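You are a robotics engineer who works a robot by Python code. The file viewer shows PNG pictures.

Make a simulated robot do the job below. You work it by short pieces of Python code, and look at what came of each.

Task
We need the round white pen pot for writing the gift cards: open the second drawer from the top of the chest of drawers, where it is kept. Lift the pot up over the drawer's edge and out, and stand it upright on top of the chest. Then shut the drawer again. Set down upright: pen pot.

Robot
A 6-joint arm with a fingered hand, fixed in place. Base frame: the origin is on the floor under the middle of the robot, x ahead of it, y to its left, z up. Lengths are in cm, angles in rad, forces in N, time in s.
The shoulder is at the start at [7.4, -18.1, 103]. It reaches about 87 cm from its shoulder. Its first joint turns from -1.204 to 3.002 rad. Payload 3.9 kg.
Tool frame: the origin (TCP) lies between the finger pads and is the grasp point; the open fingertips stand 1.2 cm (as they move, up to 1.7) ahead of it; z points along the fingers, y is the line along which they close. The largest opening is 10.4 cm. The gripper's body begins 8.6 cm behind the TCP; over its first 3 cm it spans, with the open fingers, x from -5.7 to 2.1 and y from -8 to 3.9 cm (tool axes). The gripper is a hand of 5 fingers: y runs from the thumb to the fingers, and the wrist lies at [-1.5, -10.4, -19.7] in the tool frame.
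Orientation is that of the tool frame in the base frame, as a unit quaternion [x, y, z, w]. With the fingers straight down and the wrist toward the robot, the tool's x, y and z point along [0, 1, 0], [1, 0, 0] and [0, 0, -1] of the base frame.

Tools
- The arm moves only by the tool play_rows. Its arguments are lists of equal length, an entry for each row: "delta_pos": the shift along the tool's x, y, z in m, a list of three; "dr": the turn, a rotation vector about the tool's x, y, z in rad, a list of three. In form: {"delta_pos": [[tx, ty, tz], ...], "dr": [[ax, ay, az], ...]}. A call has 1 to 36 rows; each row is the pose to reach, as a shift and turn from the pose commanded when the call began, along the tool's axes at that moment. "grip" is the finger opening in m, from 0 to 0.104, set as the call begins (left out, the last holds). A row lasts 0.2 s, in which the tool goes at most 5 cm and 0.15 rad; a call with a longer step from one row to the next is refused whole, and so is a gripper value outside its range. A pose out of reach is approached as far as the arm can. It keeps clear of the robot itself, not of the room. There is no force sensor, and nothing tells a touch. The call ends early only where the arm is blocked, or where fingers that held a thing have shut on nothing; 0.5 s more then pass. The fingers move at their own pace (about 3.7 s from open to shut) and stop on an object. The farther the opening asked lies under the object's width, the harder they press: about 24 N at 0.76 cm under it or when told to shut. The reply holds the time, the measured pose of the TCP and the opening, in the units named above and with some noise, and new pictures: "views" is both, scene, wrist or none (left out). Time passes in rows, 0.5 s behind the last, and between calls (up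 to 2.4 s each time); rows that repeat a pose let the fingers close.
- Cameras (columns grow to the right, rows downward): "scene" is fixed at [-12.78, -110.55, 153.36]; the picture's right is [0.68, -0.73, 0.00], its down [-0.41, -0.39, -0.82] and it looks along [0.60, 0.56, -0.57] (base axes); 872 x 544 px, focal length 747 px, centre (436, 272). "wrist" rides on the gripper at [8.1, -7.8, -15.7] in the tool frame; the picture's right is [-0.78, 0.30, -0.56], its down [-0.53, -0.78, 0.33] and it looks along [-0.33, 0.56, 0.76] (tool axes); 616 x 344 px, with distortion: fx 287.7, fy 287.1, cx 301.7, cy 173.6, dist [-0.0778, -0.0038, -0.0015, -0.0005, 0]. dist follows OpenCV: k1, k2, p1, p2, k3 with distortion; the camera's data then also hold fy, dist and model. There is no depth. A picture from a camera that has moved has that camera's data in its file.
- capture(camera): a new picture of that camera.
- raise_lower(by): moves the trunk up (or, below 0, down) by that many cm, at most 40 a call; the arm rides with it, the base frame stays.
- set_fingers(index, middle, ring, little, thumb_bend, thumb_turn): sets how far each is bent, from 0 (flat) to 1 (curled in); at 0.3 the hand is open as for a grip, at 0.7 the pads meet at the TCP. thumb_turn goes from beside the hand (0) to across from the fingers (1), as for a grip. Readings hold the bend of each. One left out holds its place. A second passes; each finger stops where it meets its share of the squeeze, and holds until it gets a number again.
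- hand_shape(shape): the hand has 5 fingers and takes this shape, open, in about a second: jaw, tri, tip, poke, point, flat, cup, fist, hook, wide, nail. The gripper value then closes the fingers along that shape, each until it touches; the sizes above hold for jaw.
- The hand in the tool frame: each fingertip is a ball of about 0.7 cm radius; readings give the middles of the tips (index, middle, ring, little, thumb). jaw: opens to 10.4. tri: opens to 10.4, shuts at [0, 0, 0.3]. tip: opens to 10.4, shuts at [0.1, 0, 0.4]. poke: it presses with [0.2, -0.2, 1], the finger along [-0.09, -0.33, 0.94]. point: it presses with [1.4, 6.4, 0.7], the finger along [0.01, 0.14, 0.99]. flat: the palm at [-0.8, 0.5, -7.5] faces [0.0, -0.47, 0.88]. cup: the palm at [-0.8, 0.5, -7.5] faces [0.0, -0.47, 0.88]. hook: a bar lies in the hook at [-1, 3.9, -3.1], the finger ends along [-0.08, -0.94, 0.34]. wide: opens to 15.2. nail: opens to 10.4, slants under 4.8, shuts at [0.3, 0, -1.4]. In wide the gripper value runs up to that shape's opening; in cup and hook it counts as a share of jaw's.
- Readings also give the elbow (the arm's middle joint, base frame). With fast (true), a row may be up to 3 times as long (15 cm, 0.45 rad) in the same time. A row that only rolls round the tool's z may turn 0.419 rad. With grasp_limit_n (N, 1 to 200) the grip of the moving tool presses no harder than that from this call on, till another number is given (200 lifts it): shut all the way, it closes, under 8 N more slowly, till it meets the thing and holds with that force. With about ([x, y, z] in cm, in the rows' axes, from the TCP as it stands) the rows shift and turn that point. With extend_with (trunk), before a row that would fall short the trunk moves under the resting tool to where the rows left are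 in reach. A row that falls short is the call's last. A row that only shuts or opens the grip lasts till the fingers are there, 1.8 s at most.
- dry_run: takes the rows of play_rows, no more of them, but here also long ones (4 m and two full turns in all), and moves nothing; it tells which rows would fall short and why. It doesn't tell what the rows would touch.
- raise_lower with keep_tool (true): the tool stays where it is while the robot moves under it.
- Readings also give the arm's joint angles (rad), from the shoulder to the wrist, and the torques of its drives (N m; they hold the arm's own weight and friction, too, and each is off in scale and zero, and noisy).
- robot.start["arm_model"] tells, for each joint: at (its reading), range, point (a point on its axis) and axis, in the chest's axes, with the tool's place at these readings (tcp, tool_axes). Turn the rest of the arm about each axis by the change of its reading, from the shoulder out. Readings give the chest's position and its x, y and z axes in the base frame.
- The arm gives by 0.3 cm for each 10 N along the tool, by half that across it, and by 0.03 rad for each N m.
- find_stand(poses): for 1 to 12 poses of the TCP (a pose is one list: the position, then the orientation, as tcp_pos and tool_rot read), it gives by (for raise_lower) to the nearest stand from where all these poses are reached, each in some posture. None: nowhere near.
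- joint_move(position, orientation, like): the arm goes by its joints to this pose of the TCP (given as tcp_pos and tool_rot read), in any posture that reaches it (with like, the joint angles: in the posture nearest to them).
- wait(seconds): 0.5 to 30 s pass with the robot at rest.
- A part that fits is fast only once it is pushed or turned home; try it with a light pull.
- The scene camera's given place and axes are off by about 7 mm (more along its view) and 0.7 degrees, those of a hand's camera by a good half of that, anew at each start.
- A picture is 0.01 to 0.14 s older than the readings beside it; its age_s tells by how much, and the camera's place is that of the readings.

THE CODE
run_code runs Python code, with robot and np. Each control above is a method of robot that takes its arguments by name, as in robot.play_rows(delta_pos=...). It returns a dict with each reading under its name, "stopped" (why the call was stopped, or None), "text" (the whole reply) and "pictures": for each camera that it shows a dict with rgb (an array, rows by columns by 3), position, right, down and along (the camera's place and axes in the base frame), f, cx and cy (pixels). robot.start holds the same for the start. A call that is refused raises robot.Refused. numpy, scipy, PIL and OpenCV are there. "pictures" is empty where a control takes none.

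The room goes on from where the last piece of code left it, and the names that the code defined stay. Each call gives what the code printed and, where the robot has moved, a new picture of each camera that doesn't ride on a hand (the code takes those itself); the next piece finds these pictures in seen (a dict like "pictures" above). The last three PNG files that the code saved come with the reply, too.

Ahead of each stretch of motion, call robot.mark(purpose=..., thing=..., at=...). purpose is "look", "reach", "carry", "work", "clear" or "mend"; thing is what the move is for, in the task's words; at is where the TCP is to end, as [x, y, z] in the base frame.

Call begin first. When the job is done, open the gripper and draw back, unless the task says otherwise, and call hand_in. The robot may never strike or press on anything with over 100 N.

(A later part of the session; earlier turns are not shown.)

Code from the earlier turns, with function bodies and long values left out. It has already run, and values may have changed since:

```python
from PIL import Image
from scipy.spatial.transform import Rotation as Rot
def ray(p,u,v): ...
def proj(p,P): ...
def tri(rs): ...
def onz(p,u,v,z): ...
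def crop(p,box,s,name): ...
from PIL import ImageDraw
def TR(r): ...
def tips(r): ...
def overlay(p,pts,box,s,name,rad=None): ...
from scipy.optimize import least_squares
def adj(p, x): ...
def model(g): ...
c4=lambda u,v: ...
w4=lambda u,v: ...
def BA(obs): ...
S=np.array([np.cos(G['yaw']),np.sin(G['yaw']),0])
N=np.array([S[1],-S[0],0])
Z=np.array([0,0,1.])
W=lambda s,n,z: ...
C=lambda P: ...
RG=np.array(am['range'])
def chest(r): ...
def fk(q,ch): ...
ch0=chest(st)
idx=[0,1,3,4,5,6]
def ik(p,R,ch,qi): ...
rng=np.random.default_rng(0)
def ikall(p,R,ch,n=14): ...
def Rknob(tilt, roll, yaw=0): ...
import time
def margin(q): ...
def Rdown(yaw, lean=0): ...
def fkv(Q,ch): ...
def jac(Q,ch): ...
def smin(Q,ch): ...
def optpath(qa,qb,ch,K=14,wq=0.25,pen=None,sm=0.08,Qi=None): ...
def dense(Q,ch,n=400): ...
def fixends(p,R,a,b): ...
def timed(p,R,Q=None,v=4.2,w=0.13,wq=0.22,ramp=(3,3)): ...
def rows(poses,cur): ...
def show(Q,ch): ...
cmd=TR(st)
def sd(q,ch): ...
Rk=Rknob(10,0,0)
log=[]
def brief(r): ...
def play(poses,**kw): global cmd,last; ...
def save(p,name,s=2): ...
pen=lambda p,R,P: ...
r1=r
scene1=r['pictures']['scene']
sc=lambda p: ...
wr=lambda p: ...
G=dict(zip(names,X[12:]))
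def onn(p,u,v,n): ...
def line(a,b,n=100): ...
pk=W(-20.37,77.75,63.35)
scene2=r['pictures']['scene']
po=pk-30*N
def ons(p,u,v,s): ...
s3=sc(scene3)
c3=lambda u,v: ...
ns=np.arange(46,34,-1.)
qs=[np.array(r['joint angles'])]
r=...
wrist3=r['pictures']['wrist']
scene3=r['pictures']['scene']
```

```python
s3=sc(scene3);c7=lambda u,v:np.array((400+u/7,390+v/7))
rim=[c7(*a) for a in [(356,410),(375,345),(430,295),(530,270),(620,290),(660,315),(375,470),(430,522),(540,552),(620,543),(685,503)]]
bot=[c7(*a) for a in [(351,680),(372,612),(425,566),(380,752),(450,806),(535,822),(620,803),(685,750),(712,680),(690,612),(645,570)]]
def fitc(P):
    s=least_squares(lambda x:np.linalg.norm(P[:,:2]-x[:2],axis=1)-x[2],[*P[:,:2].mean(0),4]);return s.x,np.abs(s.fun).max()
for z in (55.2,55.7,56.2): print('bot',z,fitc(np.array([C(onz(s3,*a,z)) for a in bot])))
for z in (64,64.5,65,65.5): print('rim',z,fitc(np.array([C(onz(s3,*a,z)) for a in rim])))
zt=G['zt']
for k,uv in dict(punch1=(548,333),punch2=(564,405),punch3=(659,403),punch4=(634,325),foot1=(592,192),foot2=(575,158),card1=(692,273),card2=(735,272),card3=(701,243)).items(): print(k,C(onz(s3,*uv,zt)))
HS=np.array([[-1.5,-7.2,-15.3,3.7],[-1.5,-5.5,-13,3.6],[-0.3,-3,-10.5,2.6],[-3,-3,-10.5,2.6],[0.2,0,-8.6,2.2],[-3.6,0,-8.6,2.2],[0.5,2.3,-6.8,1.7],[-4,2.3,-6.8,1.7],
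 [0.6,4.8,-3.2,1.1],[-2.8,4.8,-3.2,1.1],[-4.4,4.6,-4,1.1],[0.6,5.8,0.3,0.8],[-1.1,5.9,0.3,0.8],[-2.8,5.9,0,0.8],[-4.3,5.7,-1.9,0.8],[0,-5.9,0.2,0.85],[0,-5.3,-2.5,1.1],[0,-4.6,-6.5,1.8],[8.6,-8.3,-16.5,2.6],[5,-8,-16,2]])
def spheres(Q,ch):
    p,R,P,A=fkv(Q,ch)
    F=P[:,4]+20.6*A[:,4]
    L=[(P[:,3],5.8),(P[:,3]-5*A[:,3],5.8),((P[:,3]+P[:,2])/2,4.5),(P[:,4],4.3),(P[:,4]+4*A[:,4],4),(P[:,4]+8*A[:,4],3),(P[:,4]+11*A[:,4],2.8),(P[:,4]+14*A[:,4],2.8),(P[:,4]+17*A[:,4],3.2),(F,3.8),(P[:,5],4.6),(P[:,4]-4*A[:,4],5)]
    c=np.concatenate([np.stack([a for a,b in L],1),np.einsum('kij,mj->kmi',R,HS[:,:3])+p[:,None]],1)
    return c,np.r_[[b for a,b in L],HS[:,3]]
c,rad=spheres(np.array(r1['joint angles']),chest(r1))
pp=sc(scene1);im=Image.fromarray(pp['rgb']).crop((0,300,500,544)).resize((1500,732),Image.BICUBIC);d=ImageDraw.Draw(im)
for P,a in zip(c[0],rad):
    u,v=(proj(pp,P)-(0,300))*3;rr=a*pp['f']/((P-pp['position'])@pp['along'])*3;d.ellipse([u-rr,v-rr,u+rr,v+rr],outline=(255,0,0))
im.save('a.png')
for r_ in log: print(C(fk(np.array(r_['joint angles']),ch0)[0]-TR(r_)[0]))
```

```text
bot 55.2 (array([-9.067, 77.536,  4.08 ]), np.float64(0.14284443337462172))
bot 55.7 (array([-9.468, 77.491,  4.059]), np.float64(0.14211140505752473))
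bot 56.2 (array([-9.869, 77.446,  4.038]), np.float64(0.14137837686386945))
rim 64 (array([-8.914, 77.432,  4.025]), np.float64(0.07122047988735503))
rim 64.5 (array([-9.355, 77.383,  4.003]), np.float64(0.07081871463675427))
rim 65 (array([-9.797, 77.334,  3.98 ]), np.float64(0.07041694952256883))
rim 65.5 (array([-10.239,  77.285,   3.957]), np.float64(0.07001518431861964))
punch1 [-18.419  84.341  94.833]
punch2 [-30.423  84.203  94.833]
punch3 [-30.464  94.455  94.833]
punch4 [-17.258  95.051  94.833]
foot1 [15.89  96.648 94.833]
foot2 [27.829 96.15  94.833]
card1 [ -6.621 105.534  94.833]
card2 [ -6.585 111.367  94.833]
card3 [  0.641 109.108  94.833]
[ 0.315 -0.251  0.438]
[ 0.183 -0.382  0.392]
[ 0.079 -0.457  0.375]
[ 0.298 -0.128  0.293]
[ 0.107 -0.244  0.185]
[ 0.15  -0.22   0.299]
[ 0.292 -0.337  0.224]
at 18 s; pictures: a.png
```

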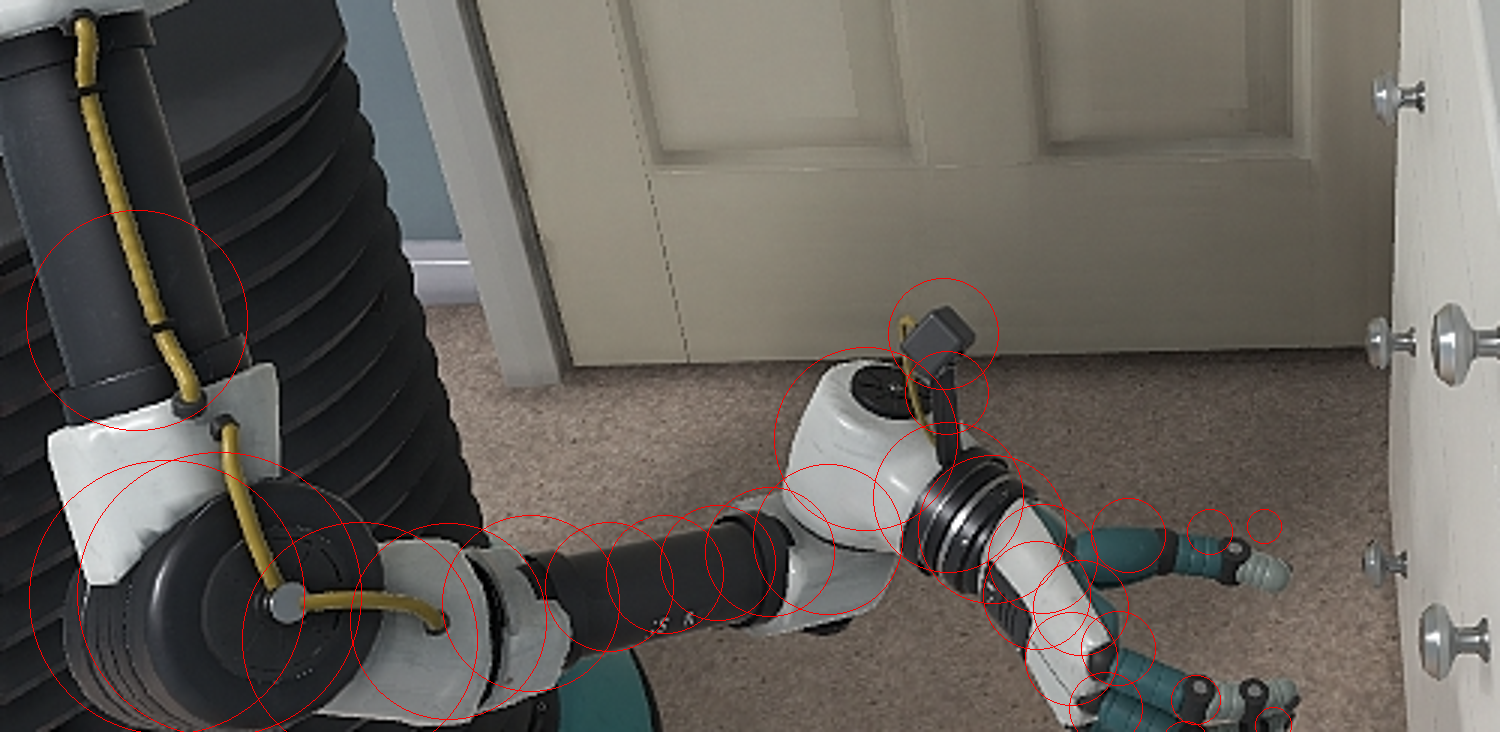

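```python
def spheres(Q,ch):
    p,R,P,A=fkv(Q,ch)
    F=P[:,4]+20.6*A[:,4]
    L=[(P[:,3],5.8),(P[:,3]-5*A[:,3],5.8),(P[:,3]-8*A[:,3],4.8),((P[:,3]+P[:,2])/2,4.5),(P[:,4],4.3),(P[:,4]+4*A[:,4],4),(P[:,4]+8*A[:,4],3),(P[:,4]+11*A[:,4],2.8),(P[:,4]+14*A[:,4],2.8),(P[:,4]+17*A[:,4],3.2),(F,3.8),(F-1.5*A[:,5],3.8),(P[:,5],4.6),(P[:,4]-4*A[:,4],5)]
    c=np.concatenate([np.stack([a for a,b in L],1),np.einsum('kij,mj->kmi',R,HS[:,:3])+p[:,None]],1)
    return c,np.r_[[b for a,b in L],HS[:,3]]
BOX=dict(upper=([-39,79.3,73.7],[39,123,93]),slab=([-40.2,78.1,93],[39.5,123,94.85]),lower=([-39,79.3,0],[39,123,53]),
 front=([-39,45,53],[39,46.8,73.7]),inner=([-37,46.8,54],[37,48.2,66]),floor=([-37,46,54],[37,88,55.6]),side1=([-38,46,54],[-35,88,68]),side2=([35,46,54],[38,88,68]),
 k1=([-22.2,76,81.4],[-18.6,80,85]),k2=([18,76,81.4],[21.6,80,85]),k3=([-22.2,41.7,61.6],[-18.6,45,65.2]),k4=([18,41.7,61.6],[21.6,45,65.2]),
 cloth=([0,53,55],[32,77,61]),punch=([-31,84,94],[-17,95.5,104]),teddy=([14,93,94],[34,114,122]),card=([-7.5,105,94],[2,112,111]),table=([-160,50,0],[-46,123,80]))
def dist(c,rad,B=None):
    B=B or BOX
    lo=np.array([b[0] for b in B.values()]);hi=np.array([b[1] for b in B.values()])
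    x=C(c)[...,None,:];e=np.maximum(lo-x,x-hi)
    return np.linalg.norm(np.maximum(e,0),axis=-1)+np.minimum(e.max(-1),0)-rad[:,None]
def clear(q,ch):
    d=dist(*spheres(q,ch))[0];i,j=np.unravel_index(d.argmin(),d.shape);return round(float(d.min()),1),int(i),list(BOX)[j]
def ikb(p,R,ch,n=48,Q=None,it=40):
    if Q is None: Q=rng.uniform(RG[:,0],RG[:,1],(n,7))
    Q=np.array(Q,float)
    for k in range(it):
        a,b,P,A=fkv(Q,ch);e=np.c_[(p-a)/33,Rot.from_matrix(R@b.transpose(0,2,1)).as_rotvec()]
        J=np.concatenate([np.cross(A,a[:,None]-P)/33,A],2)[:,idx]
        lam=0.1*(e**2).sum(1)+1e-5
        dq=np.linalg.solve(J@J.transpose(0,2,1)+lam[:,None,None]*np.eye(6),J@e[...,None])[...,0]
        Q[:,idx]+=dq;Q=(Q+np.pi)%(2*np.pi)-np.pi
    ok=(np.linalg.norm(e,axis=1)<1e-3)&np.all((Q>=RG[:,0]-1e-9)&(Q<=RG[:,1]+1e-9),1)
    out=[]
    for q in Q[ok]:
        if not any(np.abs(q-o).max()<0.05 for o in out): out.append(q)
    return out
chz=lambda dz:(ch0[0]+Z*dz,ch0[1])
pg=W(-9.4,77.4,62.0);t0=time.time();cands=[]
for dz in (-8,0,8,16):
  for yaw in (-30,-15,0,15,30,45):
    for tilt in (30,40,50,60):
      for roll in (0,180):
        R=Rknob(tilt,roll,yaw)
        for q in ikb(pg,R,chz(dz),40,it=30):
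            cl=clear(q,chz(dz));cands.append((dz,yaw,tilt,roll,q,cl))
            if cl[0]>0: print(dz,yaw,tilt,roll,q[idx].round(2),sd(q,chz(dz)),cl)
print(time.time()-t0)
```

```text
0 0 40 180 [-0.21  1.23  1.54  1.49 -0.07 -1.37] -0.03 (2.8, 25, 'cloth')
0 0 40 180 [-1.13  1.99  1.09 -1.63 -0.74  2.71] 0.2 (2.8, 25, 'cloth')
0 0 40 180 [-1.03  1.96  1.53  1.93  0.72 -1.05] -0.17 (2.8, 25, 'cloth')
0 0 50 180 [-0.1   1.26  1.47  1.76 -0.32 -1.5 ] -0.1 (2.8, 25, 'cloth')
0 0 50 180 [ 0.01  1.08  1.07 -0.89  0.53  0.88] 0.17 (2.8, 25, 'cloth')
0 0 50 180 [-0.96  1.92  1.48  1.64  0.54 -0.72] -0.16 (2.8, 25, 'cloth')
0 0 60 0 [-1.12  2.42  1.5   1.29 -0.84 -2.74] 0.24 (0.1, 32, 'upper')
0 0 60 180 [ 0.09  1.2   1.36  1.74 -0.63 -1.47] -0.17 (1.7, 19, 'upper')
0 0 60 180 [-1.01  1.93  1.35  1.23  0.53 -0.19] -0.17 (1.7, 19, 'upper')
0 0 60 180 [ 0.19  1.06  0.91 -1.13  0.79  1.1 ] 0.18 (1.7, 19, 'upper')
0 15 30 0 [ 0.16  0.86  1.55  2.83  1.21 -0.38] 0.35 (0.3, 5, 'front')
0 15 30 180 [-0.05  1.22  1.19  2.79 -0.54 -2.91] -0.15 (3.0, 25, 'cloth')
0 15 40 180 [ 0.06  1.01  0.94 -0.66  0.74  0.33] 0.17 (1.2, 5, 'front')
0 15 40 180 [-0.01  1.24  1.24  2.44 -0.56 -2.46] -0.14 (3.0, 26, 'cloth')
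0 15 50 0 [-1.11  2.23  1.61  0.62 -0.92 -2.43] 0.34 (2.9, 29, 'cloth')
0 15 50 0 [-1.14  2.45  1.28 -2.07  0.72  0.39] -0.24 (2.9, 29, 'cloth')
0 15 50 180 [ 0.21  1.03  0.82 -0.94  0.91  0.61] 0.17 (2.9, 26, 'cloth')
0 15 50 180 [ 0.11  1.2   1.23  2.11 -0.72 -2.1 ] -0.16 (2.9, 26, 'cloth')
0 15 60 0 [-1.1   2.41  1.2  -1.77  0.67 -0.06] -0.22 (2.2, 32, 'upper')
0 15 60 0 [-1.06  2.25  1.59  0.86 -0.84 -2.72] 0.29 (2.2, 32, 'upper')
0 30 30 180 [ 0.24  1.11  0.9   2.46 -1.01 -2.89] -0.15 (2.5, 11, 'k1')
0 30 40 180 [ 0.3   1.12  0.95  2.23 -1.05 -2.62] -0.14 (1.2, 11, 'k1')
0 30 40 180 [ 0.4   0.95  0.53 -0.93  1.22  0.16] 0.12 (1.8, 4, 'front')
0 30 50 0 [-1.08  2.06  1.59  0.24 -0.85 -2.49] 0.29 (3.5, 29, 'cloth')
0 30 50 0 [-1.1   2.37  1.41 -2.52  0.7   0.54] -0.26 (3.5, 29, 'cloth')
0 30 50 180 [ 0.57  0.96  0.41 -1.2   1.33  0.33] 0.1 (0.5, 12, 'k1')
0 30 60 0 [-1.04  2.34  1.31 -2.17  0.58  0.05] -0.19 (3.5, 29, 'cloth')
0 30 60 0 [-1.02  2.09  1.6   0.49 -0.78 -2.79] 0.31 (3.5, 29, 'cloth')
0 45 50 0 [-0.02  1.2   1.46 -2.83  0.75 -0.91] 0.22 (3.8, 27, 'floor')
0 45 50 0 [-1.06  1.93  1.49 -0.16 -0.68 -2.47] 0.2 (3.8, 27, 'floor')
0 45 60 0 [-1.    2.26  1.39 -2.59  0.51  0.17] -0.18 (4.2, 18, 'upper')
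0 45 60 0 [ 0.1   1.16  1.41 -2.7   0.91 -1.21] 0.26 (4.2, 18, 'upper')
8 -30 50 180 [ 0.16  0.92  1.05 -2.11  0.27  2.19] 0.08 (2.6, 21, 'upper')
8 -30 50 180 [ 0.14  0.73  1.3   0.26 -0.42 -0.32] -0.2 (2.4, 5, 'front')
8 -30 60 180 [ 0.18  0.81  1.31  0.66 -0.53 -0.52] -0.21 (1.6, 19, 'upper')
8 -30 60 180 [ 0.22  0.91  0.94 -1.73  0.41  1.88] 0.14 (1.6, 19, 'upper')
8 -15 30 0 [ 0.64  0.48  0.9   2.41  1.39 -0.18] 0.2 (2.5, 4, 'front')
8 -15 40 0 [ 0.65  0.54  0.94  2.59  1.44 -0.37] 0.23 (3.5, 27, 'floor')
8 -15 40 180 [ 0.07  0.76  1.3   0.48 -0.18 -0.74] -0.1 (1.9, 6, 'front')
8 -15 40 180 [ 0.1   0.77  1.02 -0.82  0.15  0.56] 0.09 (0.4, 6, 'front')
8 -15 50 0 [ 0.73  0.38  0.65 -0.58 -1.35  2.83] -0.18 (0.9, 5, 'front')
8 -15 50 0 [ 0.7   0.58  0.9   2.74  1.48 -0.53] 0.22 (1.0, 32, 'upper')
8 -15 50 180 [ 0.15  0.85  0.93 -1.18  0.34  1.05] 0.15 (3.0, 21, 'upper')
8 -15 50 180 [ 0.1   0.85  1.33  0.91 -0.36 -0.97] -0.14 (3.0, 21, 'upper')
8 -15 60 180 [ 0.26  0.88  0.81 -1.3   0.56  1.23] 0.2 (1.7, 19, 'upper')
8 -15 60 180 [ 0.19  0.9   1.26  1.2  -0.54 -1.12] -0.17 (1.7, 19, 'upper')
8 0 30 0 [ 0.42  0.57  1.16  2.51  1.24 -0.28] 0.29 (1.5, 5, 'front')
8 0 30 180 [ 0.07  0.96  1.16  2.52 -0.27 -2.81] -0.09 (2.8, 25, 'cloth')
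8 0 40 0 [ 0.44  0.62  1.17  2.71  1.3  -0.48] 0.31 (2.8, 29, 'cloth')
8 0 40 180 [ 0.08  0.96  1.25  1.87 -0.31 -2.06] -0.09 (2.8, 25, 'cloth')
8 0 40 180 [ 0.15  0.8   0.86 -0.7   0.49  0.29] 0.22 (1.6, 6, 'front')
8 0 50 0 [ 0.5   0.66  1.13  2.86  1.36 -0.66] 0.31 (2.8, 29, 'cloth')
8 0 50 180 [ 0.16  0.96  1.21  1.69 -0.5  -1.81] -0.15 (2.8, 25, 'cloth')
8 0 50 180 [ 0.24  0.85  0.76 -0.99  0.64  0.64] 0.21 (2.8, 25, 'cloth')
8 0 60 0 [ 0.6   0.45  0.9  -0.4  -1.33  2.46] -0.25 (0.1, 32, 'upper')
8 0 60 180 [ 0.4   0.87  0.59 -1.21  0.84  0.83] 0.17 (1.7, 19, 'upper')
8 0 60 180 [ 0.3   0.94  1.08  1.62 -0.75 -1.71] -0.18 (1.7, 19, 'upper')
8 15 30 0 [ 0.25  0.67  1.28  2.61  1.01 -0.33] 0.32 (2.2, 5, 'front')
8 15 30 180 [ 0.24  0.95  0.87  2.46 -0.73 -2.95] -0.16 (3.0, 25, 'cloth')
8 15 30 180 [ 0.31  0.76  0.54 -0.6   0.89 -0.16] 0.13 (0.3, 5, 'front')
8 15 40 0 [ 0.28  0.72  1.29  2.82  1.08 -0.55] 0.35 (2.9, 29, 'cloth')
8 15 40 180 [ 0.36  0.81  0.52 -0.83  0.92  0.12] 0.13 (2.6, 5, 'front')
8 15 40 180 [ 0.27  0.96  0.94  2.18 -0.75 -2.58] -0.16 (3.0, 26, 'cloth')
8 15 50 180 [ 0.37  0.95  0.9   1.92 -0.88 -2.3 ] -0.15 (2.8, 11, 'k1')
8 15 50 180 [ 0.49  0.83  0.39 -1.07  1.03  0.33] 0.11 (2.9, 26, 'cloth')
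8 30 30 0 [ 0.13  0.77  1.31  2.67  0.74 -0.33] 0.31 (2.8, 28, 'floor')
8 30 60 0 [ 0.31  0.59  1.2  -0.21 -1.02  2.14] -0.33 (0.3, 5, 'front')
8 45 30 0 [ 0.06  0.86  1.25  2.65  0.42 -0.31] 0.21 (2.8, 28, 'floor')
8 45 60 0 [ 0.2   0.67  1.25 -0.07 -0.81  1.96] -0.34 (1.2, 5, 'front')
16 -30 30 180 [ 0.34  0.65  0.65 -2.47 -0.2   2.04] -0.09 (3.2, 22, 'cloth')
16 -30 30 180 [ 0.29  0.65  1.    2.36  0.21 -2.78] 0.11 (3.2, 22, 'cloth')
16 -30 50 180 [ 0.35  0.62  0.64 -1.09  0.14  0.84] 0.07 (2.6, 21, 'upper')
16 -30 50 180 [ 0.32  0.58  0.95  0.36 -0.23 -0.62] -0.11 (2.6, 21, 'upper')
16 -30 60 180 [ 0.37  0.65  0.96  0.81 -0.41 -0.9 ] -0.14 (1.6, 19, 'upper')
16 -30 60 180 [ 0.43  0.68  0.53 -1.32  0.35  1.15] 0.11 (1.6, 19, 'upper')
16 -15 30 180 [ 0.32  0.52  0.72  0.1   0.27 -0.75] 0.09 (0.1, 7, 'front')
16 -15 40 180 [ 0.26  0.67  1.02  1.31 -0.15 -1.72] -0.05 (3.4, 25, 'cloth')
16 -15 40 180 [ 0.34  0.58  0.63 -0.46  0.3  -0.07] 0.17 (1.8, 7, 'front')
16 -15 50 180 [ 0.31  0.71  0.98  1.32 -0.34 -1.6 ] -0.1 (3.0, 21, 'upper')
16 -15 50 180 [ 0.4   0.65  0.5  -0.88  0.43  0.44] 0.14 (3.0, 21, 'upper')
16 -15 60 180 [ 0.43  0.74  0.85  1.4  -0.55 -1.62] -0.12 (1.7, 19, 'upper')
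16 -15 60 180 [ 0.56  0.69  0.28 -1.12  0.62  0.67] 0.09 (1.7, 19, 'upper')
16 0 30 0 [0.89 0.41 0.17 1.97 0.86 0.22] -0.06 (2.8, 29, 'cloth')
16 0 30 0 [0.69 0.43 0.52 2.17 0.95 0.03] 0.06 (2.8, 29, 'cloth')
16 0 30 180 [ 0.7   0.73  0.11  2.47 -0.83  2.94] 0.07 (2.8, 25, 'cloth')
16 0 40 0 [ 0.64  0.49  0.67  2.46  1.01 -0.29] 0.13 (2.8, 29, 'cloth')
16 0 40 0 [ 0.74  0.35  0.19 -1.06 -0.84 -2.97] -0.05 (1.7, 7, 'front')
16 0 40 180 [ 0.41  0.77  0.69  2.15 -0.57 -2.69] -0.09 (2.8, 25, 'cloth')
16 0 50 0 [ 0.68  0.53  0.66  2.65  1.06 -0.53] 0.14 (2.8, 29, 'cloth')
16 0 50 0 [ 0.74  0.37  0.3  -0.79 -0.9   2.96] -0.08 (2.8, 29, 'cloth')
16 0 50 180 [ 0.85  0.75  0.1   1.89 -0.83 -2.73] 0.09 (2.2, 11, 'k1')
16 0 50 180 [ 0.5   0.77  0.65  1.85 -0.67 -2.36] -0.08 (2.8, 25, 'cloth')
16 0 60 0 [ 0.91  0.38  0.08 -0.69 -0.88  2.77] -0.01 (0.1, 32, 'upper')
16 0 60 0 [ 0.79  0.56  0.52  2.76  1.08 -0.73] 0.1 (0.1, 32, 'upper')
16 15 30 0 [ 0.45  0.51  0.83  2.28  0.78 -0.11] 0.17 (2.8, 28, 'floor')
16 15 40 0 [ 0.44  0.57  0.9   2.57  0.84 -0.43] 0.22 (2.9, 29, 'cloth')
16 15 50 0 [ 0.51  0.41  0.62 -0.71 -0.78  2.75] -0.17 (1.7, 7, 'front')
16 15 50 0 [ 0.48  0.61  0.88  2.78  0.91 -0.69] 0.24 (2.9, 29, 'cloth')
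16 15 60 0 [ 0.59  0.42  0.61 -0.52 -0.89  2.47] -0.17 (2.2, 32, 'upper')
16 30 30 0 [ 0.33  0.58  0.9   2.26  0.53 -0.11] 0.16 (2.8, 28, 'floor')
16 30 40 0 [ 0.33  0.65  0.95  2.65  0.59 -0.53] 0.23 (3.5, 29, 'cloth')
16 30 50 0 [ 0.38  0.48  0.73 -0.67 -0.56  2.63] -0.16 (0.9, 7, 'front')
16 30 60 0 [ 0.45  0.48  0.76 -0.43 -0.72  2.27] -0.2 (3.5, 29, 'cloth')
16 45 30 0 [ 0.4   0.65  0.41 -2.58 -0.33 -1.61] -0.08 (2.8, 28, 'floor')
16 45 30 0 [0.3  0.62 0.86 1.96 0.25 0.13] 0.07 (2.8, 28, 'floor')
16 45 40 0 [ 0.29  0.72  0.88  2.74  0.26 -0.67] 0.14 (3.5, 27, 'floor')
16 45 40 0 [ 0.32  0.65  0.55 -2.   -0.15 -2.25] -0.05 (3.3, 7, 'front')
16 45 50 0 [ 0.32  0.55  0.71 -0.69 -0.28  2.55] -0.08 (1.1, 7, 'front')
16 45 60 0 [ 0.37  0.53  0.82 -0.3  -0.52  2.03] -0.2 (3.6, 7, 'front')
3.172760486602783
at 18 s; pictures: none, as the robot has not moved
```

```python
from scipy.interpolate import BSpline
def bsp(P,n=200,k=3):
    P=np.array(P,float);k=min(k,len(P)-1);t=np.r_[[0]*k,np.linspace(0,1,len(P)-k+1),[1]*k]
    return BSpline(t,P,k)(np.linspace(0,1,n))
def resamp(P,K):
    s=np.r_[0,np.cumsum(np.linalg.norm(np.diff(P,axis=0),axis=1))];u=np.linspace(0,s[-1],K)
    return np.array([np.interp(u,s,P[:,i]) for i in range(P.shape[1])]).T
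def track(q,ps,Rs,ch):
    Q=[q]
    for p,R in zip(ps,Rs):
        o=ikb(p,R,ch,Q=[Q[-1]],it=12)
        if not o or np.abs(o[0]-Q[-1]).max()>0.7: return None
        Q.append(o[0])
    return np.array(Q[1:])
cp=resamp(bsp([W(*a) for a in [(-9.4,77.4,62),(-9.4,77,65),(-9,69,68),(-7,68,85),(-4,68,106),(-2,80,107),(-1,87,106),(-1,87,101.3)]]),24)
t0=time.time();good=[]
for dz,yaw,tilt,roll,q,cl in cands:
    if cl[0]<2 or dz>8: continue
    for y2 in (-30,0,30,60):
        Rs=[Rknob(tilt,roll,y) for y in np.interp(np.arange(24),[3,18],[yaw,y2])]
        Qc=track(q,cp,Rs,chz(dz))
        if Qc is None: continue
        d=dist(*spheres(Qc,chz(dz))).min()
        good.append((dz,yaw,tilt,roll,y2,Qc))
        print(len(good)-1,dz,yaw,tilt,roll,y2,Qc[0][idx].round(2),Qc[-1][idx].round(2),sd(q,chz(dz)),'smin %.2f marg %.2f clear %.1f len %.1f'%(smin(Qc,chz(dz)).min(),min(map(margin,Qc)),d,np.abs(np.diff(Qc,axis=0)).max(1).sum()))
print(time.time()-t0)
```

```text
0 -8 -15 40 0 30 [-1.05  2.53  1.17 -1.58  1.07  0.36] [-0.11  2.37  1.13 -1.57  0.86 -0.95] -0.29 smin 0.15 marg 0.04 clear 3.5 len 2.6
1 -8 0 50 0 30 [-0.9   2.41  1.32 -1.77  0.94  0.15] [-0.21  2.42  0.96 -1.34  0.97 -1.24] -0.28 smin 0.09 marg 0.12 clear 2.8 len 2.5
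5.545685529708862
at 18 s; pictures: none, as the robot has not moved
```

```python
def trackp(q,ps,Rs,chs):
    Q=[q]
    for p,R,ch in zip(ps,Rs,chs):
        o=ikb(p,R,ch,Q=[Q[-1]],it=15)
        if not o or np.abs(o[0]-Q[-1]).max()>0.7: break
        Q.append(o[0])
    return np.array(Q[1:])
print(C(cp).round(0).tolist())
t0=time.time();good=[]
for dz,yaw,tilt,roll,q,cl in cands:
    if cl[0]<2 or abs(sd(q,chz(dz)))<0.12: continue
    out=[]
    for up in (0,10,20,30):
      if dz+up>30.5: continue
      for y2 in (-20,10,40):
        Rs=[Rknob(tilt,roll,y) for y in np.interp(np.arange(24),[3,18],[yaw,y2])]
        dzs=np.clip(cp[:,2]-72,0,up)+dz
        Qc=trackp(q,cp,Rs,[chz(a) for a in dzs])
        if len(Qc)==24: out.append((up,y2,round(float(smin(Qc,ch0).min()),2),round(float(min(map(margin,Qc))),2)))
        elif up==0: out.append(len(Qc))
    print(dz,yaw,tilt,roll,q[idx].round(2),sd(q,chz(dz)),out)
print(time.time()-t0)
```

```text
[[-9.0, 77.0, 62.0], [-9.0, 76.0, 65.0], [-9.0, 74.0, 66.0], [-9.0, 72.0, 68.0], [-9.0, 70.0, 71.0], [-8.0, 69.0, 73.0], [-8.0, 69.0, 76.0], [-8.0, 68.0, 79.0], [-7.0, 68.0, 82.0], [-7.0, 68.0, 85.0], [-7.0, 68.0, 88.0], [-6.0, 68.0, 90.0], [-6.0, 68.0, 93.0], [-5.0, 68.0, 96.0], [-5.0, 69.0, 99.0], [-4.0, 70.0, 102.0], [-4.0, 71.0, 104.0], [-3.0, 73.0, 106.0], [-3.0, 76.0, 106.0], [-2.0, 79.0, 107.0], [-2.0, 82.0, 106.0], [-1.0, 84.0, 106.0], [-1.0, 86.0, 104.0], [-1.0, 87.0, 101.0]]
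-8 -30 30 180 [-0.7   1.68  1.64 -0.5  -0.76  1.32] 0.12 [1, 1, 1]
-8 -15 30 0 [-1.08  2.5   1.61  1.2  -1.23 -2.12] 0.3 [13, 16, 9, (10, 10, 0.14, 0.03), (20, 10, 0.16, 0.07), (30, 10, 0.2, 0.07)]
-8 -15 40 0 [-1.05  2.53  1.17 -1.58  1.07  0.36] -0.29 [13, (0, 10, 0.25, 0.0), (0, 40, 0.03, 0.04), (10, 10, 0.25, 0.04), (20, 10, 0.26, 0.04), (30, 10, 0.25, 0.03)]
-8 -15 40 0 [-1.    2.47  1.62  1.29 -1.15 -2.34] 0.28 [13, 14, 9, (20, 10, 0.16, 0.03), (30, 10, 0.2, 0.1)]
-8 0 30 0 [-1.05  2.52  1.4  -2.07  1.07  0.77] -0.33 [13, (0, 10, 0.15, 0.01), 7, (10, 10, 0.17, 0.04), (20, 10, 0.21, 0.04)]
-8 0 30 0 [-1.02  2.29  1.74  0.74 -1.28 -2.11] 0.32 [15, 9, 7, (10, 10, 0.11, 0.02), (20, 10, 0.14, 0.13), (30, 10, 0.17, 0.13)]
-8 0 40 0 [-0.92  2.26  1.75  0.84 -1.19 -2.34] 0.31 [14, 10, 6, (20, 10, 0.14, 0.03), (30, 10, 0.16, 0.14)]
-8 0 40 0 [-0.96  2.46  1.38 -1.95  0.99  0.48] -0.3 [14, (0, 10, 0.16, 0.0), 7, (10, 10, 0.18, 0.06), (20, 10, 0.22, 0.07), (30, 10, 0.23, 0.03)]
-8 0 50 0 [-0.9   2.41  1.32 -1.77  0.94  0.15] -0.28 [14, 19, 8, (10, 10, 0.21, 0.05), (20, 10, 0.23, 0.07), (30, 10, 0.23, 0.06)]
-8 0 50 0 [-0.86  2.26  1.73  1.01 -1.1  -2.59] 0.29 [14, 8, 6]
-8 15 40 0 [-0.85  2.02  1.8   0.43 -1.18 -2.48] 0.26 [4, 4, 4]
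-8 15 40 0 [-0.88  2.34  1.55 -2.34  0.96  0.55] -0.31 [14, 5, 4]
-8 15 50 0 [-0.77  2.03  1.79  0.62 -1.11 -2.73] 0.26 [3, 3, 3]
-8 15 50 0 [-0.8   2.3   1.48 -2.12  0.87  0.18] -0.28 [15, 5, 4, (10, 10, 0.03, 0.05), (20, 10, 0.03, 0.07), (30, 10, 0.03, 0.06)]
-8 15 60 0 [-0.77  2.28  1.37 -1.86  0.84 -0.2 ] -0.26 [15, 18, 5, (10, 10, 0.12, 0.03), (20, 10, 0.12, 0.07), (30, 10, 0.12, 0.06)]
-8 15 60 0 [-0.73  2.09  1.75  0.87 -1.04 -2.97] 0.27 [1, 1, 1]
-8 30 30 0 [-0.89  1.81  1.72 -0.12 -1.1  -2.37] 0.19 [2, 2, 2]
-8 30 40 0 [-0.74  1.75  1.76  0.06 -1.03 -2.72] 0.17 [1, 1, 1]
-8 30 40 0 [-0.75  2.14  1.66 -2.72  0.92  0.48] -0.19 [2, 2, 2]
-8 30 50 0 [-0.68  2.12  1.58 -2.46  0.81  0.1 ] -0.2 [2, 2, 2]
-8 30 50 0 [ 0.05  1.35  1.64 -2.74  1.16 -0.71] 0.18 [2, 2, 2]
-8 30 60 0 [-0.66  2.14  1.48 -2.15  0.76 -0.28] -0.25 [3, 3, 3]
0 -30 40 180 [-1.08  1.98  1.41 -0.62 -0.69  2.  ] 0.23 [3, 3, 3]
0 -30 50 180 [-0.99  1.94  1.32 -0.87 -0.43  2.28] 0.13 [2, 2, 2]
0 -30 50 180 [-0.96  2.18  1.56  2.82  0.59 -1.22] -0.21 [1, 1, 1]
0 -15 40 180 [-1.07  1.95  1.25 -1.19 -0.62  2.37] 0.2 [2, 2, 2]
0 -15 50 180 [-0.11  1.1   1.55  0.7  -0.32 -0.46] -0.12 [2, 2, 2]
0 -15 50 180 [-0.05  1.13  1.19 -1.26  0.28  1.47] 0.12 [2, 2, 2]
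0 -15 50 180 [-0.91  2.02  1.57  2.31  0.51 -1.09] -0.16 [2, 2, 2]
0 -15 50 180 [-0.99  1.97  1.18 -1.59 -0.45  2.86] 0.16 [2, 2, 2]
0 0 40 180 [-1.13  1.99  1.09 -1.63 -0.74  2.71] 0.2 [2, 2, 2]
0 0 40 180 [-1.03  1.96  1.53  1.93  0.72 -1.05] -0.17 [1, 1, 1]
0 0 50 180 [ 0.01  1.08  1.07 -0.89  0.53  0.88] 0.17 [2, 2, 2]
0 0 50 180 [-0.96  1.92  1.48  1.64  0.54 -0.72] -0.16 [1, 1, 1]
0 15 30 180 [-0.05  1.22  1.19  2.79 -0.54 -2.91] -0.15 [1, 1, 1]
0 15 40 180 [-0.01  1.24  1.24  2.44 -0.56 -2.46] -0.14 [2, 2, 2]
0 15 50 0 [-1.11  2.23  1.61  0.62 -0.92 -2.43] 0.34 [15, 6, 5, (30, 10, 0.16, 0.04)]
0 15 50 0 [-1.14  2.45  1.28 -2.07  0.72  0.39] -0.24 [16, (0, 10, 0.07, 0.01), 6, (10, 10, 0.16, 0.01), (20, 10, 0.21, 0.01), (30, 10, 0.21, 0.01), (30, 40, 0.08, 0.01)]
0 15 50 180 [ 0.21  1.03  0.82 -0.94  0.91  0.61] 0.17 [2, 2, 2]
0 15 50 180 [ 0.11  1.2   1.23  2.11 -0.72 -2.1 ] -0.16 [2, 2, 2]
0 15 60 0 [-1.1   2.41  1.2  -1.77  0.67 -0.06] -0.22 [17, (0, 10, 0.14, 0.02), 7, (10, 10, 0.21, 0.06), (20, 10, 0.22, 0.06), (30, 10, 0.18, 0.02), (30, 40, 0.14, 0.06)]
0 15 60 0 [-1.06  2.25  1.59  0.86 -0.84 -2.72] 0.29 [13, 5, 5]
0 30 30 180 [ 0.24  1.11  0.9   2.46 -1.01 -2.89] -0.15 [2, 2, 2]
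0 30 50 0 [-1.08  2.06  1.59  0.24 -0.85 -2.49] 0.29 [3, 3, 3]
0 30 50 0 [-1.1   2.37  1.41 -2.52  0.7   0.54] -0.26 [5, 5, 4]
0 30 60 0 [-1.04  2.34  1.31 -2.17  0.58  0.05] -0.19 [17, 5, 5, (10, 10, 0.07, 0.06), (20, 10, 0.07, 0.06), (30, 10, 0.07, 0.02)]
0 30 60 0 [-1.02  2.09  1.6   0.49 -0.78 -2.79] 0.31 [2, 2, 2]
0 45 50 0 [-0.02  1.2   1.46 -2.83  0.75 -0.91] 0.22 [3, 3, 3]
0 45 50 0 [-1.06  1.93  1.49 -0.16 -0.68 -2.47] 0.2 [2, 2, 2]
0 45 60 0 [-1.    2.26  1.39 -2.59  0.51  0.17] -0.18 [3, 3, 3]
0 45 60 0 [ 0.1   1.16  1.41 -2.7   0.91 -1.21] 0.26 [3, 3, 3]
8 -30 50 180 [ 0.14  0.73  1.3   0.26 -0.42 -0.32] -0.2 [5, 5, 4]
8 -15 30 0 [ 0.64  0.48  0.9   2.41  1.39 -0.18] 0.2 [7, 8, 8]
8 -15 40 0 [ 0.65  0.54  0.94  2.59  1.44 -0.37] 0.23 [6, 6, 5]
8 -15 50 180 [ 0.15  0.85  0.93 -1.18  0.34  1.05] 0.15 [4, 4, 4]
8 -15 50 180 [ 0.1   0.85  1.33  0.91 -0.36 -0.97] -0.14 [4, 4, 4]
8 0 40 0 [ 0.44  0.62  1.17  2.71  1.3  -0.48] 0.31 [4, 4, 4]
8 0 50 0 [ 0.5   0.66  1.13  2.86  1.36 -0.66] 0.31 [1, 1, 1]
8 0 50 180 [ 0.16  0.96  1.21  1.69 -0.5  -1.81] -0.15 [3, 3, 3]
8 0 50 180 [ 0.24  0.85  0.76 -0.99  0.64  0.64] 0.21 [4, 4, 4]
8 15 30 0 [ 0.25  0.67  1.28  2.61  1.01 -0.33] 0.32 [6, 5, 5]
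8 15 30 180 [ 0.24  0.95  0.87  2.46 -0.73 -2.95] -0.16 [2, 2, 2]
8 15 40 0 [ 0.28  0.72  1.29  2.82  1.08 -0.55] 0.35 [1, 1, 1]
8 15 40 180 [ 0.36  0.81  0.52 -0.83  0.92  0.12] 0.13 [4, 4, 4]
8 15 40 180 [ 0.27  0.96  0.94  2.18 -0.75 -2.58] -0.16 [3, 3, 3]
8 15 50 180 [ 0.37  0.95  0.9   1.92 -0.88 -2.3 ] -0.15 [4, 4, 4]
8 30 30 0 [ 0.13  0.77  1.31  2.67  0.74 -0.33] 0.31 [4, 4, 4]
8 45 30 0 [ 0.06  0.86  1.25  2.65  0.42 -0.31] 0.21 [5, 5, 6]
16 -15 50 180 [ 0.4   0.65  0.5  -0.88  0.43  0.44] 0.14 [5, 6, 6]
16 0 40 0 [ 0.64  0.49  0.67  2.46  1.01 -0.29] 0.13 [9, 7, 6]
16 0 50 0 [ 0.68  0.53  0.66  2.65  1.06 -0.53] 0.14 [3, 3, 3]
16 15 30 0 [ 0.45  0.51  0.83  2.28  0.78 -0.11] 0.17 [11, 9, 8]
16 15 40 0 [ 0.44  0.57  0.9   2.57  0.84 -0.43] 0.22 [6, 5, 5]
16 15 50 0 [ 0.48  0.61  0.88  2.78  0.91 -0.69] 0.24 [2, 2, 2]
16 15 60 0 [ 0.59  0.42  0.61 -0.52 -0.89  2.47] -0.17 [10, 12, 12, (10, 40, 0.03, 0.36)]
16 30 30 0 [ 0.33  0.58  0.9   2.26  0.53 -0.11] 0.16 [9, 8, 8]
16 30 40 0 [ 0.33  0.65  0.95  2.65  0.59 -0.53] 0.23 [4, 4, 4]
16 30 60 0 [ 0.45  0.48  0.76 -0.43 -0.72  2.27] -0.2 [11, 13, 10]
16 45 40 0 [ 0.29  0.72  0.88  2.74  0.26 -0.67] 0.14 [2, 2, 2]
16 45 60 0 [ 0.37  0.53  0.82 -0.3  -0.52  2.03] -0.2 [11, 13, 9, (10, 10, 0.2, 0.01)]
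22.592771530151367
at 18 s; pictures: none, as the robot has not moved
```

```python
def lsq(f,x0,lo,hi,it=60):
    # f takes a batch (B,n)
    def J(x):
        F=f(np.vstack([x,x+1e-5*np.eye(len(x))]));return (F[1:]-F[0]).T/1e-5
    return least_squares(lambda x:f(x[None])[0],np.clip(x0,lo+1e-4,hi-1e-4),jac=J,bounds=(lo,hi),max_nfev=it)
def full(x):
    Q=np.zeros(x.shape[:-1]+(7,));Q[...,idx]=x;return Q
def ssmin(Q):
    J=jac(Q,ch0);return np.sign(np.linalg.det(J))/np.sqrt((np.linalg.inv(J)**2).sum((1,2)))
def carryopt(qg,dz1,dz2,sgn):
    way=np.array([(-9.4,77.4,62),(-9.4,73.5,65),(-9,70,69),(-8,70,76),(-7,70,83),(-6,70,90),(-5,70,97),(-4,72,104),(-3,79,105),(-2,85.5,104.5),(-2,85.5,101.3)])
    K=len(way);dzs=dz1+np.clip(way[:,2]-69,0,dz2-dz1)
    def f(x,ret=False):
        B=len(x);Q=full(x.reshape(B,K,6));Qf=Q.reshape(-1,7)
        p,R,P,A=fkv(Qf,ch0);p=C(p).reshape(B,K,3)+dzs[:,None]*Z;R=R.reshape(B,K,3,3)
        c,rad=spheres(Qf,ch0);c=c.reshape(B,K,-1,3)+dzs[:,None,None]*Z
        d=dist(c,rad,{k:BOX[k] for k in ('upper','slab','front','floor','k1','cloth','punch')}).min(-1)
        up=R[:,:,2,:];sm=ssmin(Qf).reshape(B,K)*sgn
        mg=np.minimum(Q-RG[:,0],RG[:,1]-Q)[...,idx]
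        w=np.ones((K,3))*3;w[2:,0]=0.03;w[2:7,1]=0.1
        if ret: return Q[0],p[0],R[0],sm[0],mg[0].min(1),d[0].min(1)
        r=[(p-way)*w,3*np.maximum(0,p[:,2:7,1]-70),3*(p[:,-1,0]-p[:,-2,0]),(up[:,1:-2]-up[:,:1])*15,(up[:,-2:]-up[:,:1])*100,up[:,0,1]*8,10*np.maximum(0,0.2-sm),8*np.maximum(0,0.2-mg),np.maximum(0,2.8-d),np.diff(Q,axis=1)*1.0]
        return np.concatenate([a.reshape(B,-1) for a in r],1)
    s=lsq(f,np.tile(np.array(qg),K),np.tile(RG[idx,0],K),np.tile(RG[idx,1],K),50)
    Q,p,R,sm,mg,d=f(s.x[None],True)
    def ang(R): 
        z=C(R[:,2]);return np.degrees([np.arctan2(z[0],z[1]),np.arcsin(-z[2]),np.arcsin(R[2,1])]).round(0)
    print((dz1,dz2),'cost %.2f'%s.cost,'yaw,tilt,lean',ang(R[0]),ang(R[-1]),'s %.0f sm %.2f mg %.2f cl %.1f pottilt %.0f'%(p[-1,0],sm.min(),mg.min(),d.min(),np.degrees(np.arccos(np.clip(R[:,2]@R[0,2],-1,1))).max()),Q[0][idx].round(2),Q[-1][idx].round(2))
    return Q,p,R,dzs
sol={};t0=time.time()
for nm,qg,sgn,combos in [('A',[0.35,0.6,1.1,2.4,1.0,-0.3],1,[(12,12),(12,30),(16,16)]),('H+',[-1.05,2.25,1.6,0.65,-1.0,-2.3],1,[(0,0),(0,15),(0,30),(-6,24)]),('H-',[-1.05,2.41,1.25,-1.85,0.7,0.1],-1,[(0,0),(-5,-5),(0,12)])]:
    print(nm)
    for a,b in combos: sol[nm,a,b]=carryopt(qg,a,b,sgn)
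print(time.time()-t0)
```

```text
A
(12, 12) cost 4.17 yaw,tilt,lean [ 9. 25.  1.] [-47.  25.   1.] s -17 sm 0.12 mg 0.12 cl 1.7 pottilt 0 [ 0.39  0.52  1.01  2.31  0.97 -0.1 ] [ 1.35  0.69  0.74  2.15  1.86 -0.56]
(12, 30) cost 6.66 yaw,tilt,lean [17. 28. -2.] [-36.  28.  -2.] s -18 sm 0.09 mg 0.19 cl 1.2 pottilt 0 [ 0.31  0.59  1.1   2.46  0.87 -0.19] [ 1.09  0.68  0.6   2.4   1.58 -0.27]
(16, 16) cost 4.48 yaw,tilt,lean [18. 25.  0.] [-45.  25.   0.] s -17 sm 0.12 mg 0.14 cl 1.7 pottilt 0 [0.44 0.49 0.8  2.1  0.72 0.07] [ 1.27  0.69  0.73  2.21  1.83 -0.49]
H+
(0, 0) cost 5.99 yaw,tilt,lean [ 30.  34. -11.] [ -5.  34. -11.] s -8 sm 0.20 mg 0.00 cl 2.3 pottilt 2 [-1.15  2.07  1.58  0.09 -0.89 -1.99] [-0.33  2.41  1.5   1.42 -1.31 -2.91]
(0, 15) cost 2.42 yaw,tilt,lean [30. 40. -8.] [ 3. 40. -8.] s -5 sm 0.21 mg 0.03 cl 2.6 pottilt 1 [-1.12  2.07  1.59  0.16 -0.87 -2.16] [-0.59  2.36  1.57  1.25 -1.11 -2.77]
(0, 30) cost 1.03 yaw,tilt,lean [30. 48. -3.] [26. 48. -3.] s -2 sm 0.21 mg 0.07 cl 2.9 pottilt 0 [-1.08  2.07  1.6   0.26 -0.84 -2.42] [-0.93  2.31  1.47  0.79 -0.75 -2.72]
(-6, 24) cost 0.31 yaw,tilt,lean [ 2. 40. -1.] [15. 40. -1.] s -3 sm 0.22 mg 0.17 cl 2.8 pottilt 0 [-0.98  2.27  1.72  0.82 -1.14 -2.3 ] [-0.8   2.29  1.58  0.8  -0.97 -2.65]
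H-
(0, 0) cost 0.96 yaw,tilt,lean [40. 55. -1.] [16. 55. -1.] s -7 sm 0.17 mg 0.12 cl 2.8 pottilt 0 [-1.03  2.29  1.42 -2.62  0.59  0.39] [-0.25  2.35  1.05 -1.49  1.13 -0.96]
(-5, -5) cost 0.58 yaw,tilt,lean [15. 46. -1.] [15. 46. -1.] s -7 sm 0.21 mg 0.19 cl 2.8 pottilt 0 [-0.95  2.37  1.44 -2.2   0.84  0.42] [-0.14  2.36  1.12 -1.61  1.11 -0.84]
(0, 12) cost 0.81 yaw,tilt,lean [40. 55. -1.] [15. 55. -1.] s -5 sm 0.17 mg 0.12 cl 3.9 pottilt 0 [-1.03  2.29  1.42 -2.61  0.59  0.37] [-0.48  2.34  1.12 -1.55  0.98 -0.7 ]
9.517263650894165
at 18 s; pictures: none, as the robot has not moved
```

```python
def bodyd(c,rad):
    out=[]
    for lo,hi in (([-20,-15,0],[14,15,92]),([-12,-14,90],[16,14,135])):
        e=np.maximum(np.array(lo)-c,c-np.array(hi));out.append(np.linalg.norm(np.maximum(e,0),axis=-1)+np.minimum(e.max(-1),0)-rad)
    return np.min(out,0)
def opt2(Q0,ch,sgn=-1,cl=5,sm=0.12,B_=None,it=40,wq=0.3):
    K=len(Q0);B_=B_ or BOX
    clr=np.full(K,float(cl));clr[[1,-2]]=cl*0.6;clr[[0,-1]]=-9
    def f(x,ret=False):
        B=len(x);Q=np.tile(Q0,(B,1,1));Q[:,1:-1]=full(x.reshape(B,K-2,6));Qf=Q.reshape(-1,7)
        p,R,P,A=fkv(Qf,ch);p=p.reshape(B,K,3);R=R.reshape(B,K,3,3)
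        c,rad=spheres(Qf,ch);d=np.minimum(dist(c,rad,B_).min(-1),bodyd(c,rad)+2).reshape(B,K,-1)
        s_=ssmin(Qf).reshape(B,K)*sgn;mg=np.minimum(Q-RG[:,0],RG[:,1]-Q)[...,idx]
        if ret: return Q[0],np.linalg.norm(np.diff(p[0],axis=0),axis=1).sum(),Rot.from_matrix(R[0,1:]@R[0,:-1].transpose(0,2,1)).magnitude().sum(),s_.min(),d[0,1:-1].min()
        r=[np.diff(p,axis=1)/4,np.diff(R,axis=1)/0.15/1.414,np.diff(Q,axis=1)/wq,np.diff(Q,2,axis=1)/0.15,np.diff(p,2,axis=1)/2,np.maximum(0,sm-s_)*60*abs(sgn),np.maximum(0,clr[:,None]-d)*1.0,20*np.maximum(0,0.15-mg)]
        return np.concatenate([a.reshape(B,-1) for a in r],1)
    s=lsq(f,Q0[1:-1][:,idx].ravel(),np.tile(RG[idx,0]+0.04,K-2),np.tile(RG[idx,1]-0.04,K-2),it)
    return (s.cost,)+f(s.x[None],True)
qnow=np.array(last['joint angles'])
Rg=Rknob(52,0,35);qg=ikb(pg,Rg,ch0,Q=[sol['H-',0,0][0][0]])[0];print(qg,clear(qg,ch0))
ppg=pg-10*Rg[:,2];qpg=ikb(ppg,Rg,ch0,Q=[qg])[0];print(C(ppg),qpg,clear(qpg,ch0),sd(qpg,ch0))
pa=W(-21,39.8,67);qa=ikb(pa,Rk,ch0,Q=[qnow])[0]
B1={k:BOX[k] for k in ('upper','slab','front','floor','k1','k3','k4','cloth','table')};B1['pot']=([-13.6,73.2,55],[-5.2,81.6,65])
t0=time.time();outs=[]
for k in range(8):
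    b=rng.normal(0,0.6,7)*(k>0);b[2]=0;b[0]+=0.5
    Qi=np.linspace(qa,qpg,15)+np.sin(np.linspace(0,np.pi,15))[:,None]*b
    o=opt2(Qi,ch0,B_=B1,it=30);outs.append(o);print(k,np.round([o[0],*o[2:]],2),time.time()-t0)
o=min(outs,key=lambda o:o[0]);show(o[1],ch0)
```

```text
[-1.071  2.332  0.     1.425 -2.604  0.661  0.496] (3.7, 29, 'cloth')
Traceback (most recent call last):
  File "code26", line 21, in <module>
    ppg=pg-10*Rg[:,2];qpg=ikb(ppg,Rg,ch0,Q=[qg])[0];print(C(ppg),qpg,clear(qpg,ch0),sd(qpg,ch0))
                          ~~~~~~~~~~~~~~~~~~~~~~^^^
IndexError: list index out of range
at 18 s; pictures: none, as the robot has not moved
```

```python
def ikH(p,R,ch):
    Qs=np.array([-0.7,2.35,0,1.4,-2.0,0.9,0])+rng.normal(0,0.25,(10,7))*[1,0.4,0,1,1,1,1.5]
    o=[q for q in ikb(p,R,ch,Q=Qs,it=25) if q[1]>1.6 and q[4]<0 and q[5]>0 and sd(q,ch)<0]
    return o[0] if o else None
for dz,tilt in ((0,52),(-5,48),(-8,45)):
    print('dz',dz,'tilt',tilt)
    for P in [(-9.4,77.4,62),(-9.4,72,68),(-9.4,70,70),(-4,70,80),(-2,70,92),(-2,71,104),(-5,86,102)]:
        row=[]
        for yaw in (-10,0,10,20,30,40):
            q=ikH(W(*P),Rknob(tilt,0,yaw),chz(dz))
            row.append('    --     ' if q is None else '%.2f/%.2f '%(margin(q),-sd(q,ch0)))
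        print('  %-18s'%str(P),*row)
```

```text
dz 0 tilt 52
  (-9.4, 77.4, 62)       --          --      0.01/0.24  0.04/0.23  0.07/0.24  0.09/0.25 
  (-9.4, 72, 68)     0.11/0.31  0.15/0.31  0.22/0.31  0.32/0.24  0.32/0.14      --     
  (-9.4, 70, 70)     0.14/0.33  0.19/0.32  0.28/0.27  0.43/0.17      --          --     
  (-4, 70, 80)       0.05/0.36  0.11/0.35  0.20/0.30  0.35/0.20      --          --     
  (-2, 70, 92)       0.01/0.38  0.07/0.37  0.16/0.32  0.30/0.23  0.57/0.10      --     
  (-2, 71, 104)          --      0.01/0.38  0.09/0.36  0.19/0.32  0.34/0.25  0.54/0.15 
  (-5, 86, 102)      0.02/0.19  0.07/0.24  0.13/0.25  0.21/0.25  0.30/0.24  0.39/0.22 
dz -5 tilt 48
  (-9.4, 77.4, 62)   0.07/0.27  0.11/0.27  0.16/0.27  0.23/0.28  0.29/0.25  0.08/0.17 
  (-9.4, 72, 68)     0.14/0.33  0.21/0.31  0.32/0.24  0.44/0.12      --          --     
  (-9.4, 70, 70)     0.18/0.33  0.26/0.28  0.41/0.18      --          --          --     
  (-4, 70, 80)       0.05/0.37  0.13/0.34  0.24/0.26  0.45/0.14      --          --     
  (-2, 70, 92)           --      0.05/0.37  0.15/0.32  0.30/0.23  0.56/0.10      --     
  (-2, 71, 104)          --          --      0.04/0.37  0.14/0.34  0.27/0.29  0.45/0.21 
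  (-5, 86, 102)          --      0.04/0.24  0.11/0.26  0.19/0.25  0.28/0.24  0.37/0.22 
dz -8 tilt 45
  (-9.4, 77.4, 62)   0.08/0.29  0.13/0.29  0.20/0.30  0.30/0.28  0.26/0.19  0.08/0.06 
  (-9.4, 72, 68)     0.16/0.33  0.25/0.29  0.40/0.19      --          --          --     
  (-9.4, 70, 70)     0.19/0.32  0.30/0.24  0.51/0.12      --          --          --     
  (-4, 70, 80)       0.05/0.37  0.13/0.33  0.26/0.24  0.52/0.10      --          --     
  (-2, 70, 92)           --      0.03/0.38  0.13/0.33  0.28/0.24  0.55/0.10      --     
  (-2, 71, 104)          --          --      0.01/0.38  0.11/0.35  0.24/0.31  0.40/0.23 
  (-5, 86, 102)          --      0.03/0.24  0.09/0.26  0.17/0.26  0.26/0.24  0.36/0.22
at 18 s; pictures: none, as the robot has not moved
```

```python
Rg=Rknob(54,0,20);pg=W(-9.3,77.7,62.3);qg=ikH(pg,Rg,ch0);print(qg,clear(qg,ch0))
ppg=pg-9*Rg[:,2];qpg=ikH(ppg,Rg,ch0);print(C(ppg),qpg,clear(qpg,ch0),sd(qpg,ch0))
pa=W(-21,39.8,67);qa=ikb(pa,Rk,ch0,Q=[qnow])[0]
B1={k:BOX[k] for k in ('upper','slab','front','floor','k1','k3','k4','cloth','table')};B1['pot']=([-13.6,73.2,55],[-5.2,81.6,65])
t0=time.time();outs=[]
for k in range(8):
    b=rng.normal(0,0.6,7)*(k>0);b[2]=0;b[0]+=0.5
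    Qi=np.linspace(qa,qpg,15)+np.sin(np.linspace(0,np.pi,15))[:,None]*b
    o=opt2(Qi,ch0,B_=B1,it=30);outs.append(o);print(k,np.round([o[0],*o[2:]],2),time.time()-t0)
o=min(outs,key=lambda o:o[0]);show(o[1],ch0)
```

```text
[-1.093  2.408  0.     1.29  -2.089  0.669  0.244] (3.0, 29, 'cloth')
[-11.109  72.729  69.581] [-0.617  2.087  0.     1.693 -2.319  1.004  0.073] (4.8, 25, 'upper') -0.17
0 [96.34 99.88  4.01  0.06  1.47] 1.5402333736419678
1 [271.22  76.04   4.58   0.03  -1.61] 3.092060089111328
2 [112.01  93.69   4.07   0.05   2.57] 4.694267272949219
3 [112.18  98.98   3.83   0.04   1.52] 6.281621217727661
4 [101.04  99.18   3.89   0.06   1.3 ] 7.881817102432251
5 [125.4   85.51   3.89   0.01   1.35] 9.342890739440918
6 [101.94  97.42   3.86   0.05   1.44] 10.905220031738281
7 [ 98.11 100.06   3.9    0.06   1.4 ] 12.4076828956604
[-0.81  0.15  2.   -1.4  -1.44 -2.63] tcp [-21.  40.  67.] wr [-11.  20.  69.] el [-30.   2.  84.] -0.439
[-0.9   0.29  2.18 -1.6  -1.45 -2.61] tcp [-16.  41.  77.] wr [-11.  20.  74.] el [-34.   5.  87.] -0.346
[-0.83  0.45  2.3  -1.65 -1.41 -2.58] tcp [-10.  44.  84.] wr [-9. 23. 78.] el [-35.  11.  86.] -0.253
[-0.68  0.59  2.36 -1.62 -1.3  -2.53] tcp [-3. 47. 90.] wr [-6. 26. 81.] el [-35.  17.  84.] -0.193
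[-0.5   0.73  2.37 -1.52 -1.15 -2.46] tcp [ 3. 49. 94.] wr [-4. 31. 83.] el [-33.  23.  83.] -0.152
[-0.32  0.86  2.32 -1.41 -0.98 -2.34] tcp [ 8. 52. 97.] wr [-2. 36. 86.] el [-32.  29.  83.] -0.125
[-0.18  1.01  2.17 -1.38 -0.81 -2.15] tcp [12. 55. 98.] wr [-1. 42. 87.] el [-31.  35.  86.] -0.122
[-0.12  1.09  2.01 -1.44 -0.64 -1.9 ] tcp [14. 59. 96.] wr [-1. 47. 86.] el [-30.  37.  88.] -0.144
[-0.11  1.19  1.86 -1.54 -0.46 -1.63] tcp [15. 63. 92.] wr [-3. 51. 85.] el [-30.  39.  91.] -0.153
[-0.14  1.39  1.75 -1.61 -0.22 -1.33] tcp [14. 66. 87.] wr [-5. 55. 87.] el [-30.  41.  96.] -0.078
[-0.18  1.77  1.69 -1.6   0.23 -1.01] tcp [13. 69. 82.] wr [-3. 59. 94.] el [-27.  45. 108.] -0.085
[-0.25  1.96  1.69 -1.71  0.49 -0.71] tcp [ 8. 70. 79.] wr [-2. 59. 96.] el [-23.  46. 113.] -0.167
[-0.34  2.04  1.7  -1.89  0.69 -0.43] tcp [ 3. 70. 75.] wr [-1. 58. 94.] el [-21.  46. 114.] -0.186
[-0.46  2.08  1.71 -2.1   0.86 -0.17] tcp [-4. 72. 72.] wr [-3. 58. 90.] el [-19.  47. 114.] -0.183
[-0.62  2.09  1.69 -2.32  1.    0.07] tcp [-11.  73.  70.] wr [-6. 57. 85.] el [-18.  48. 111.] -0.172
at 18 s; pictures: none, as the robot has not moved
```

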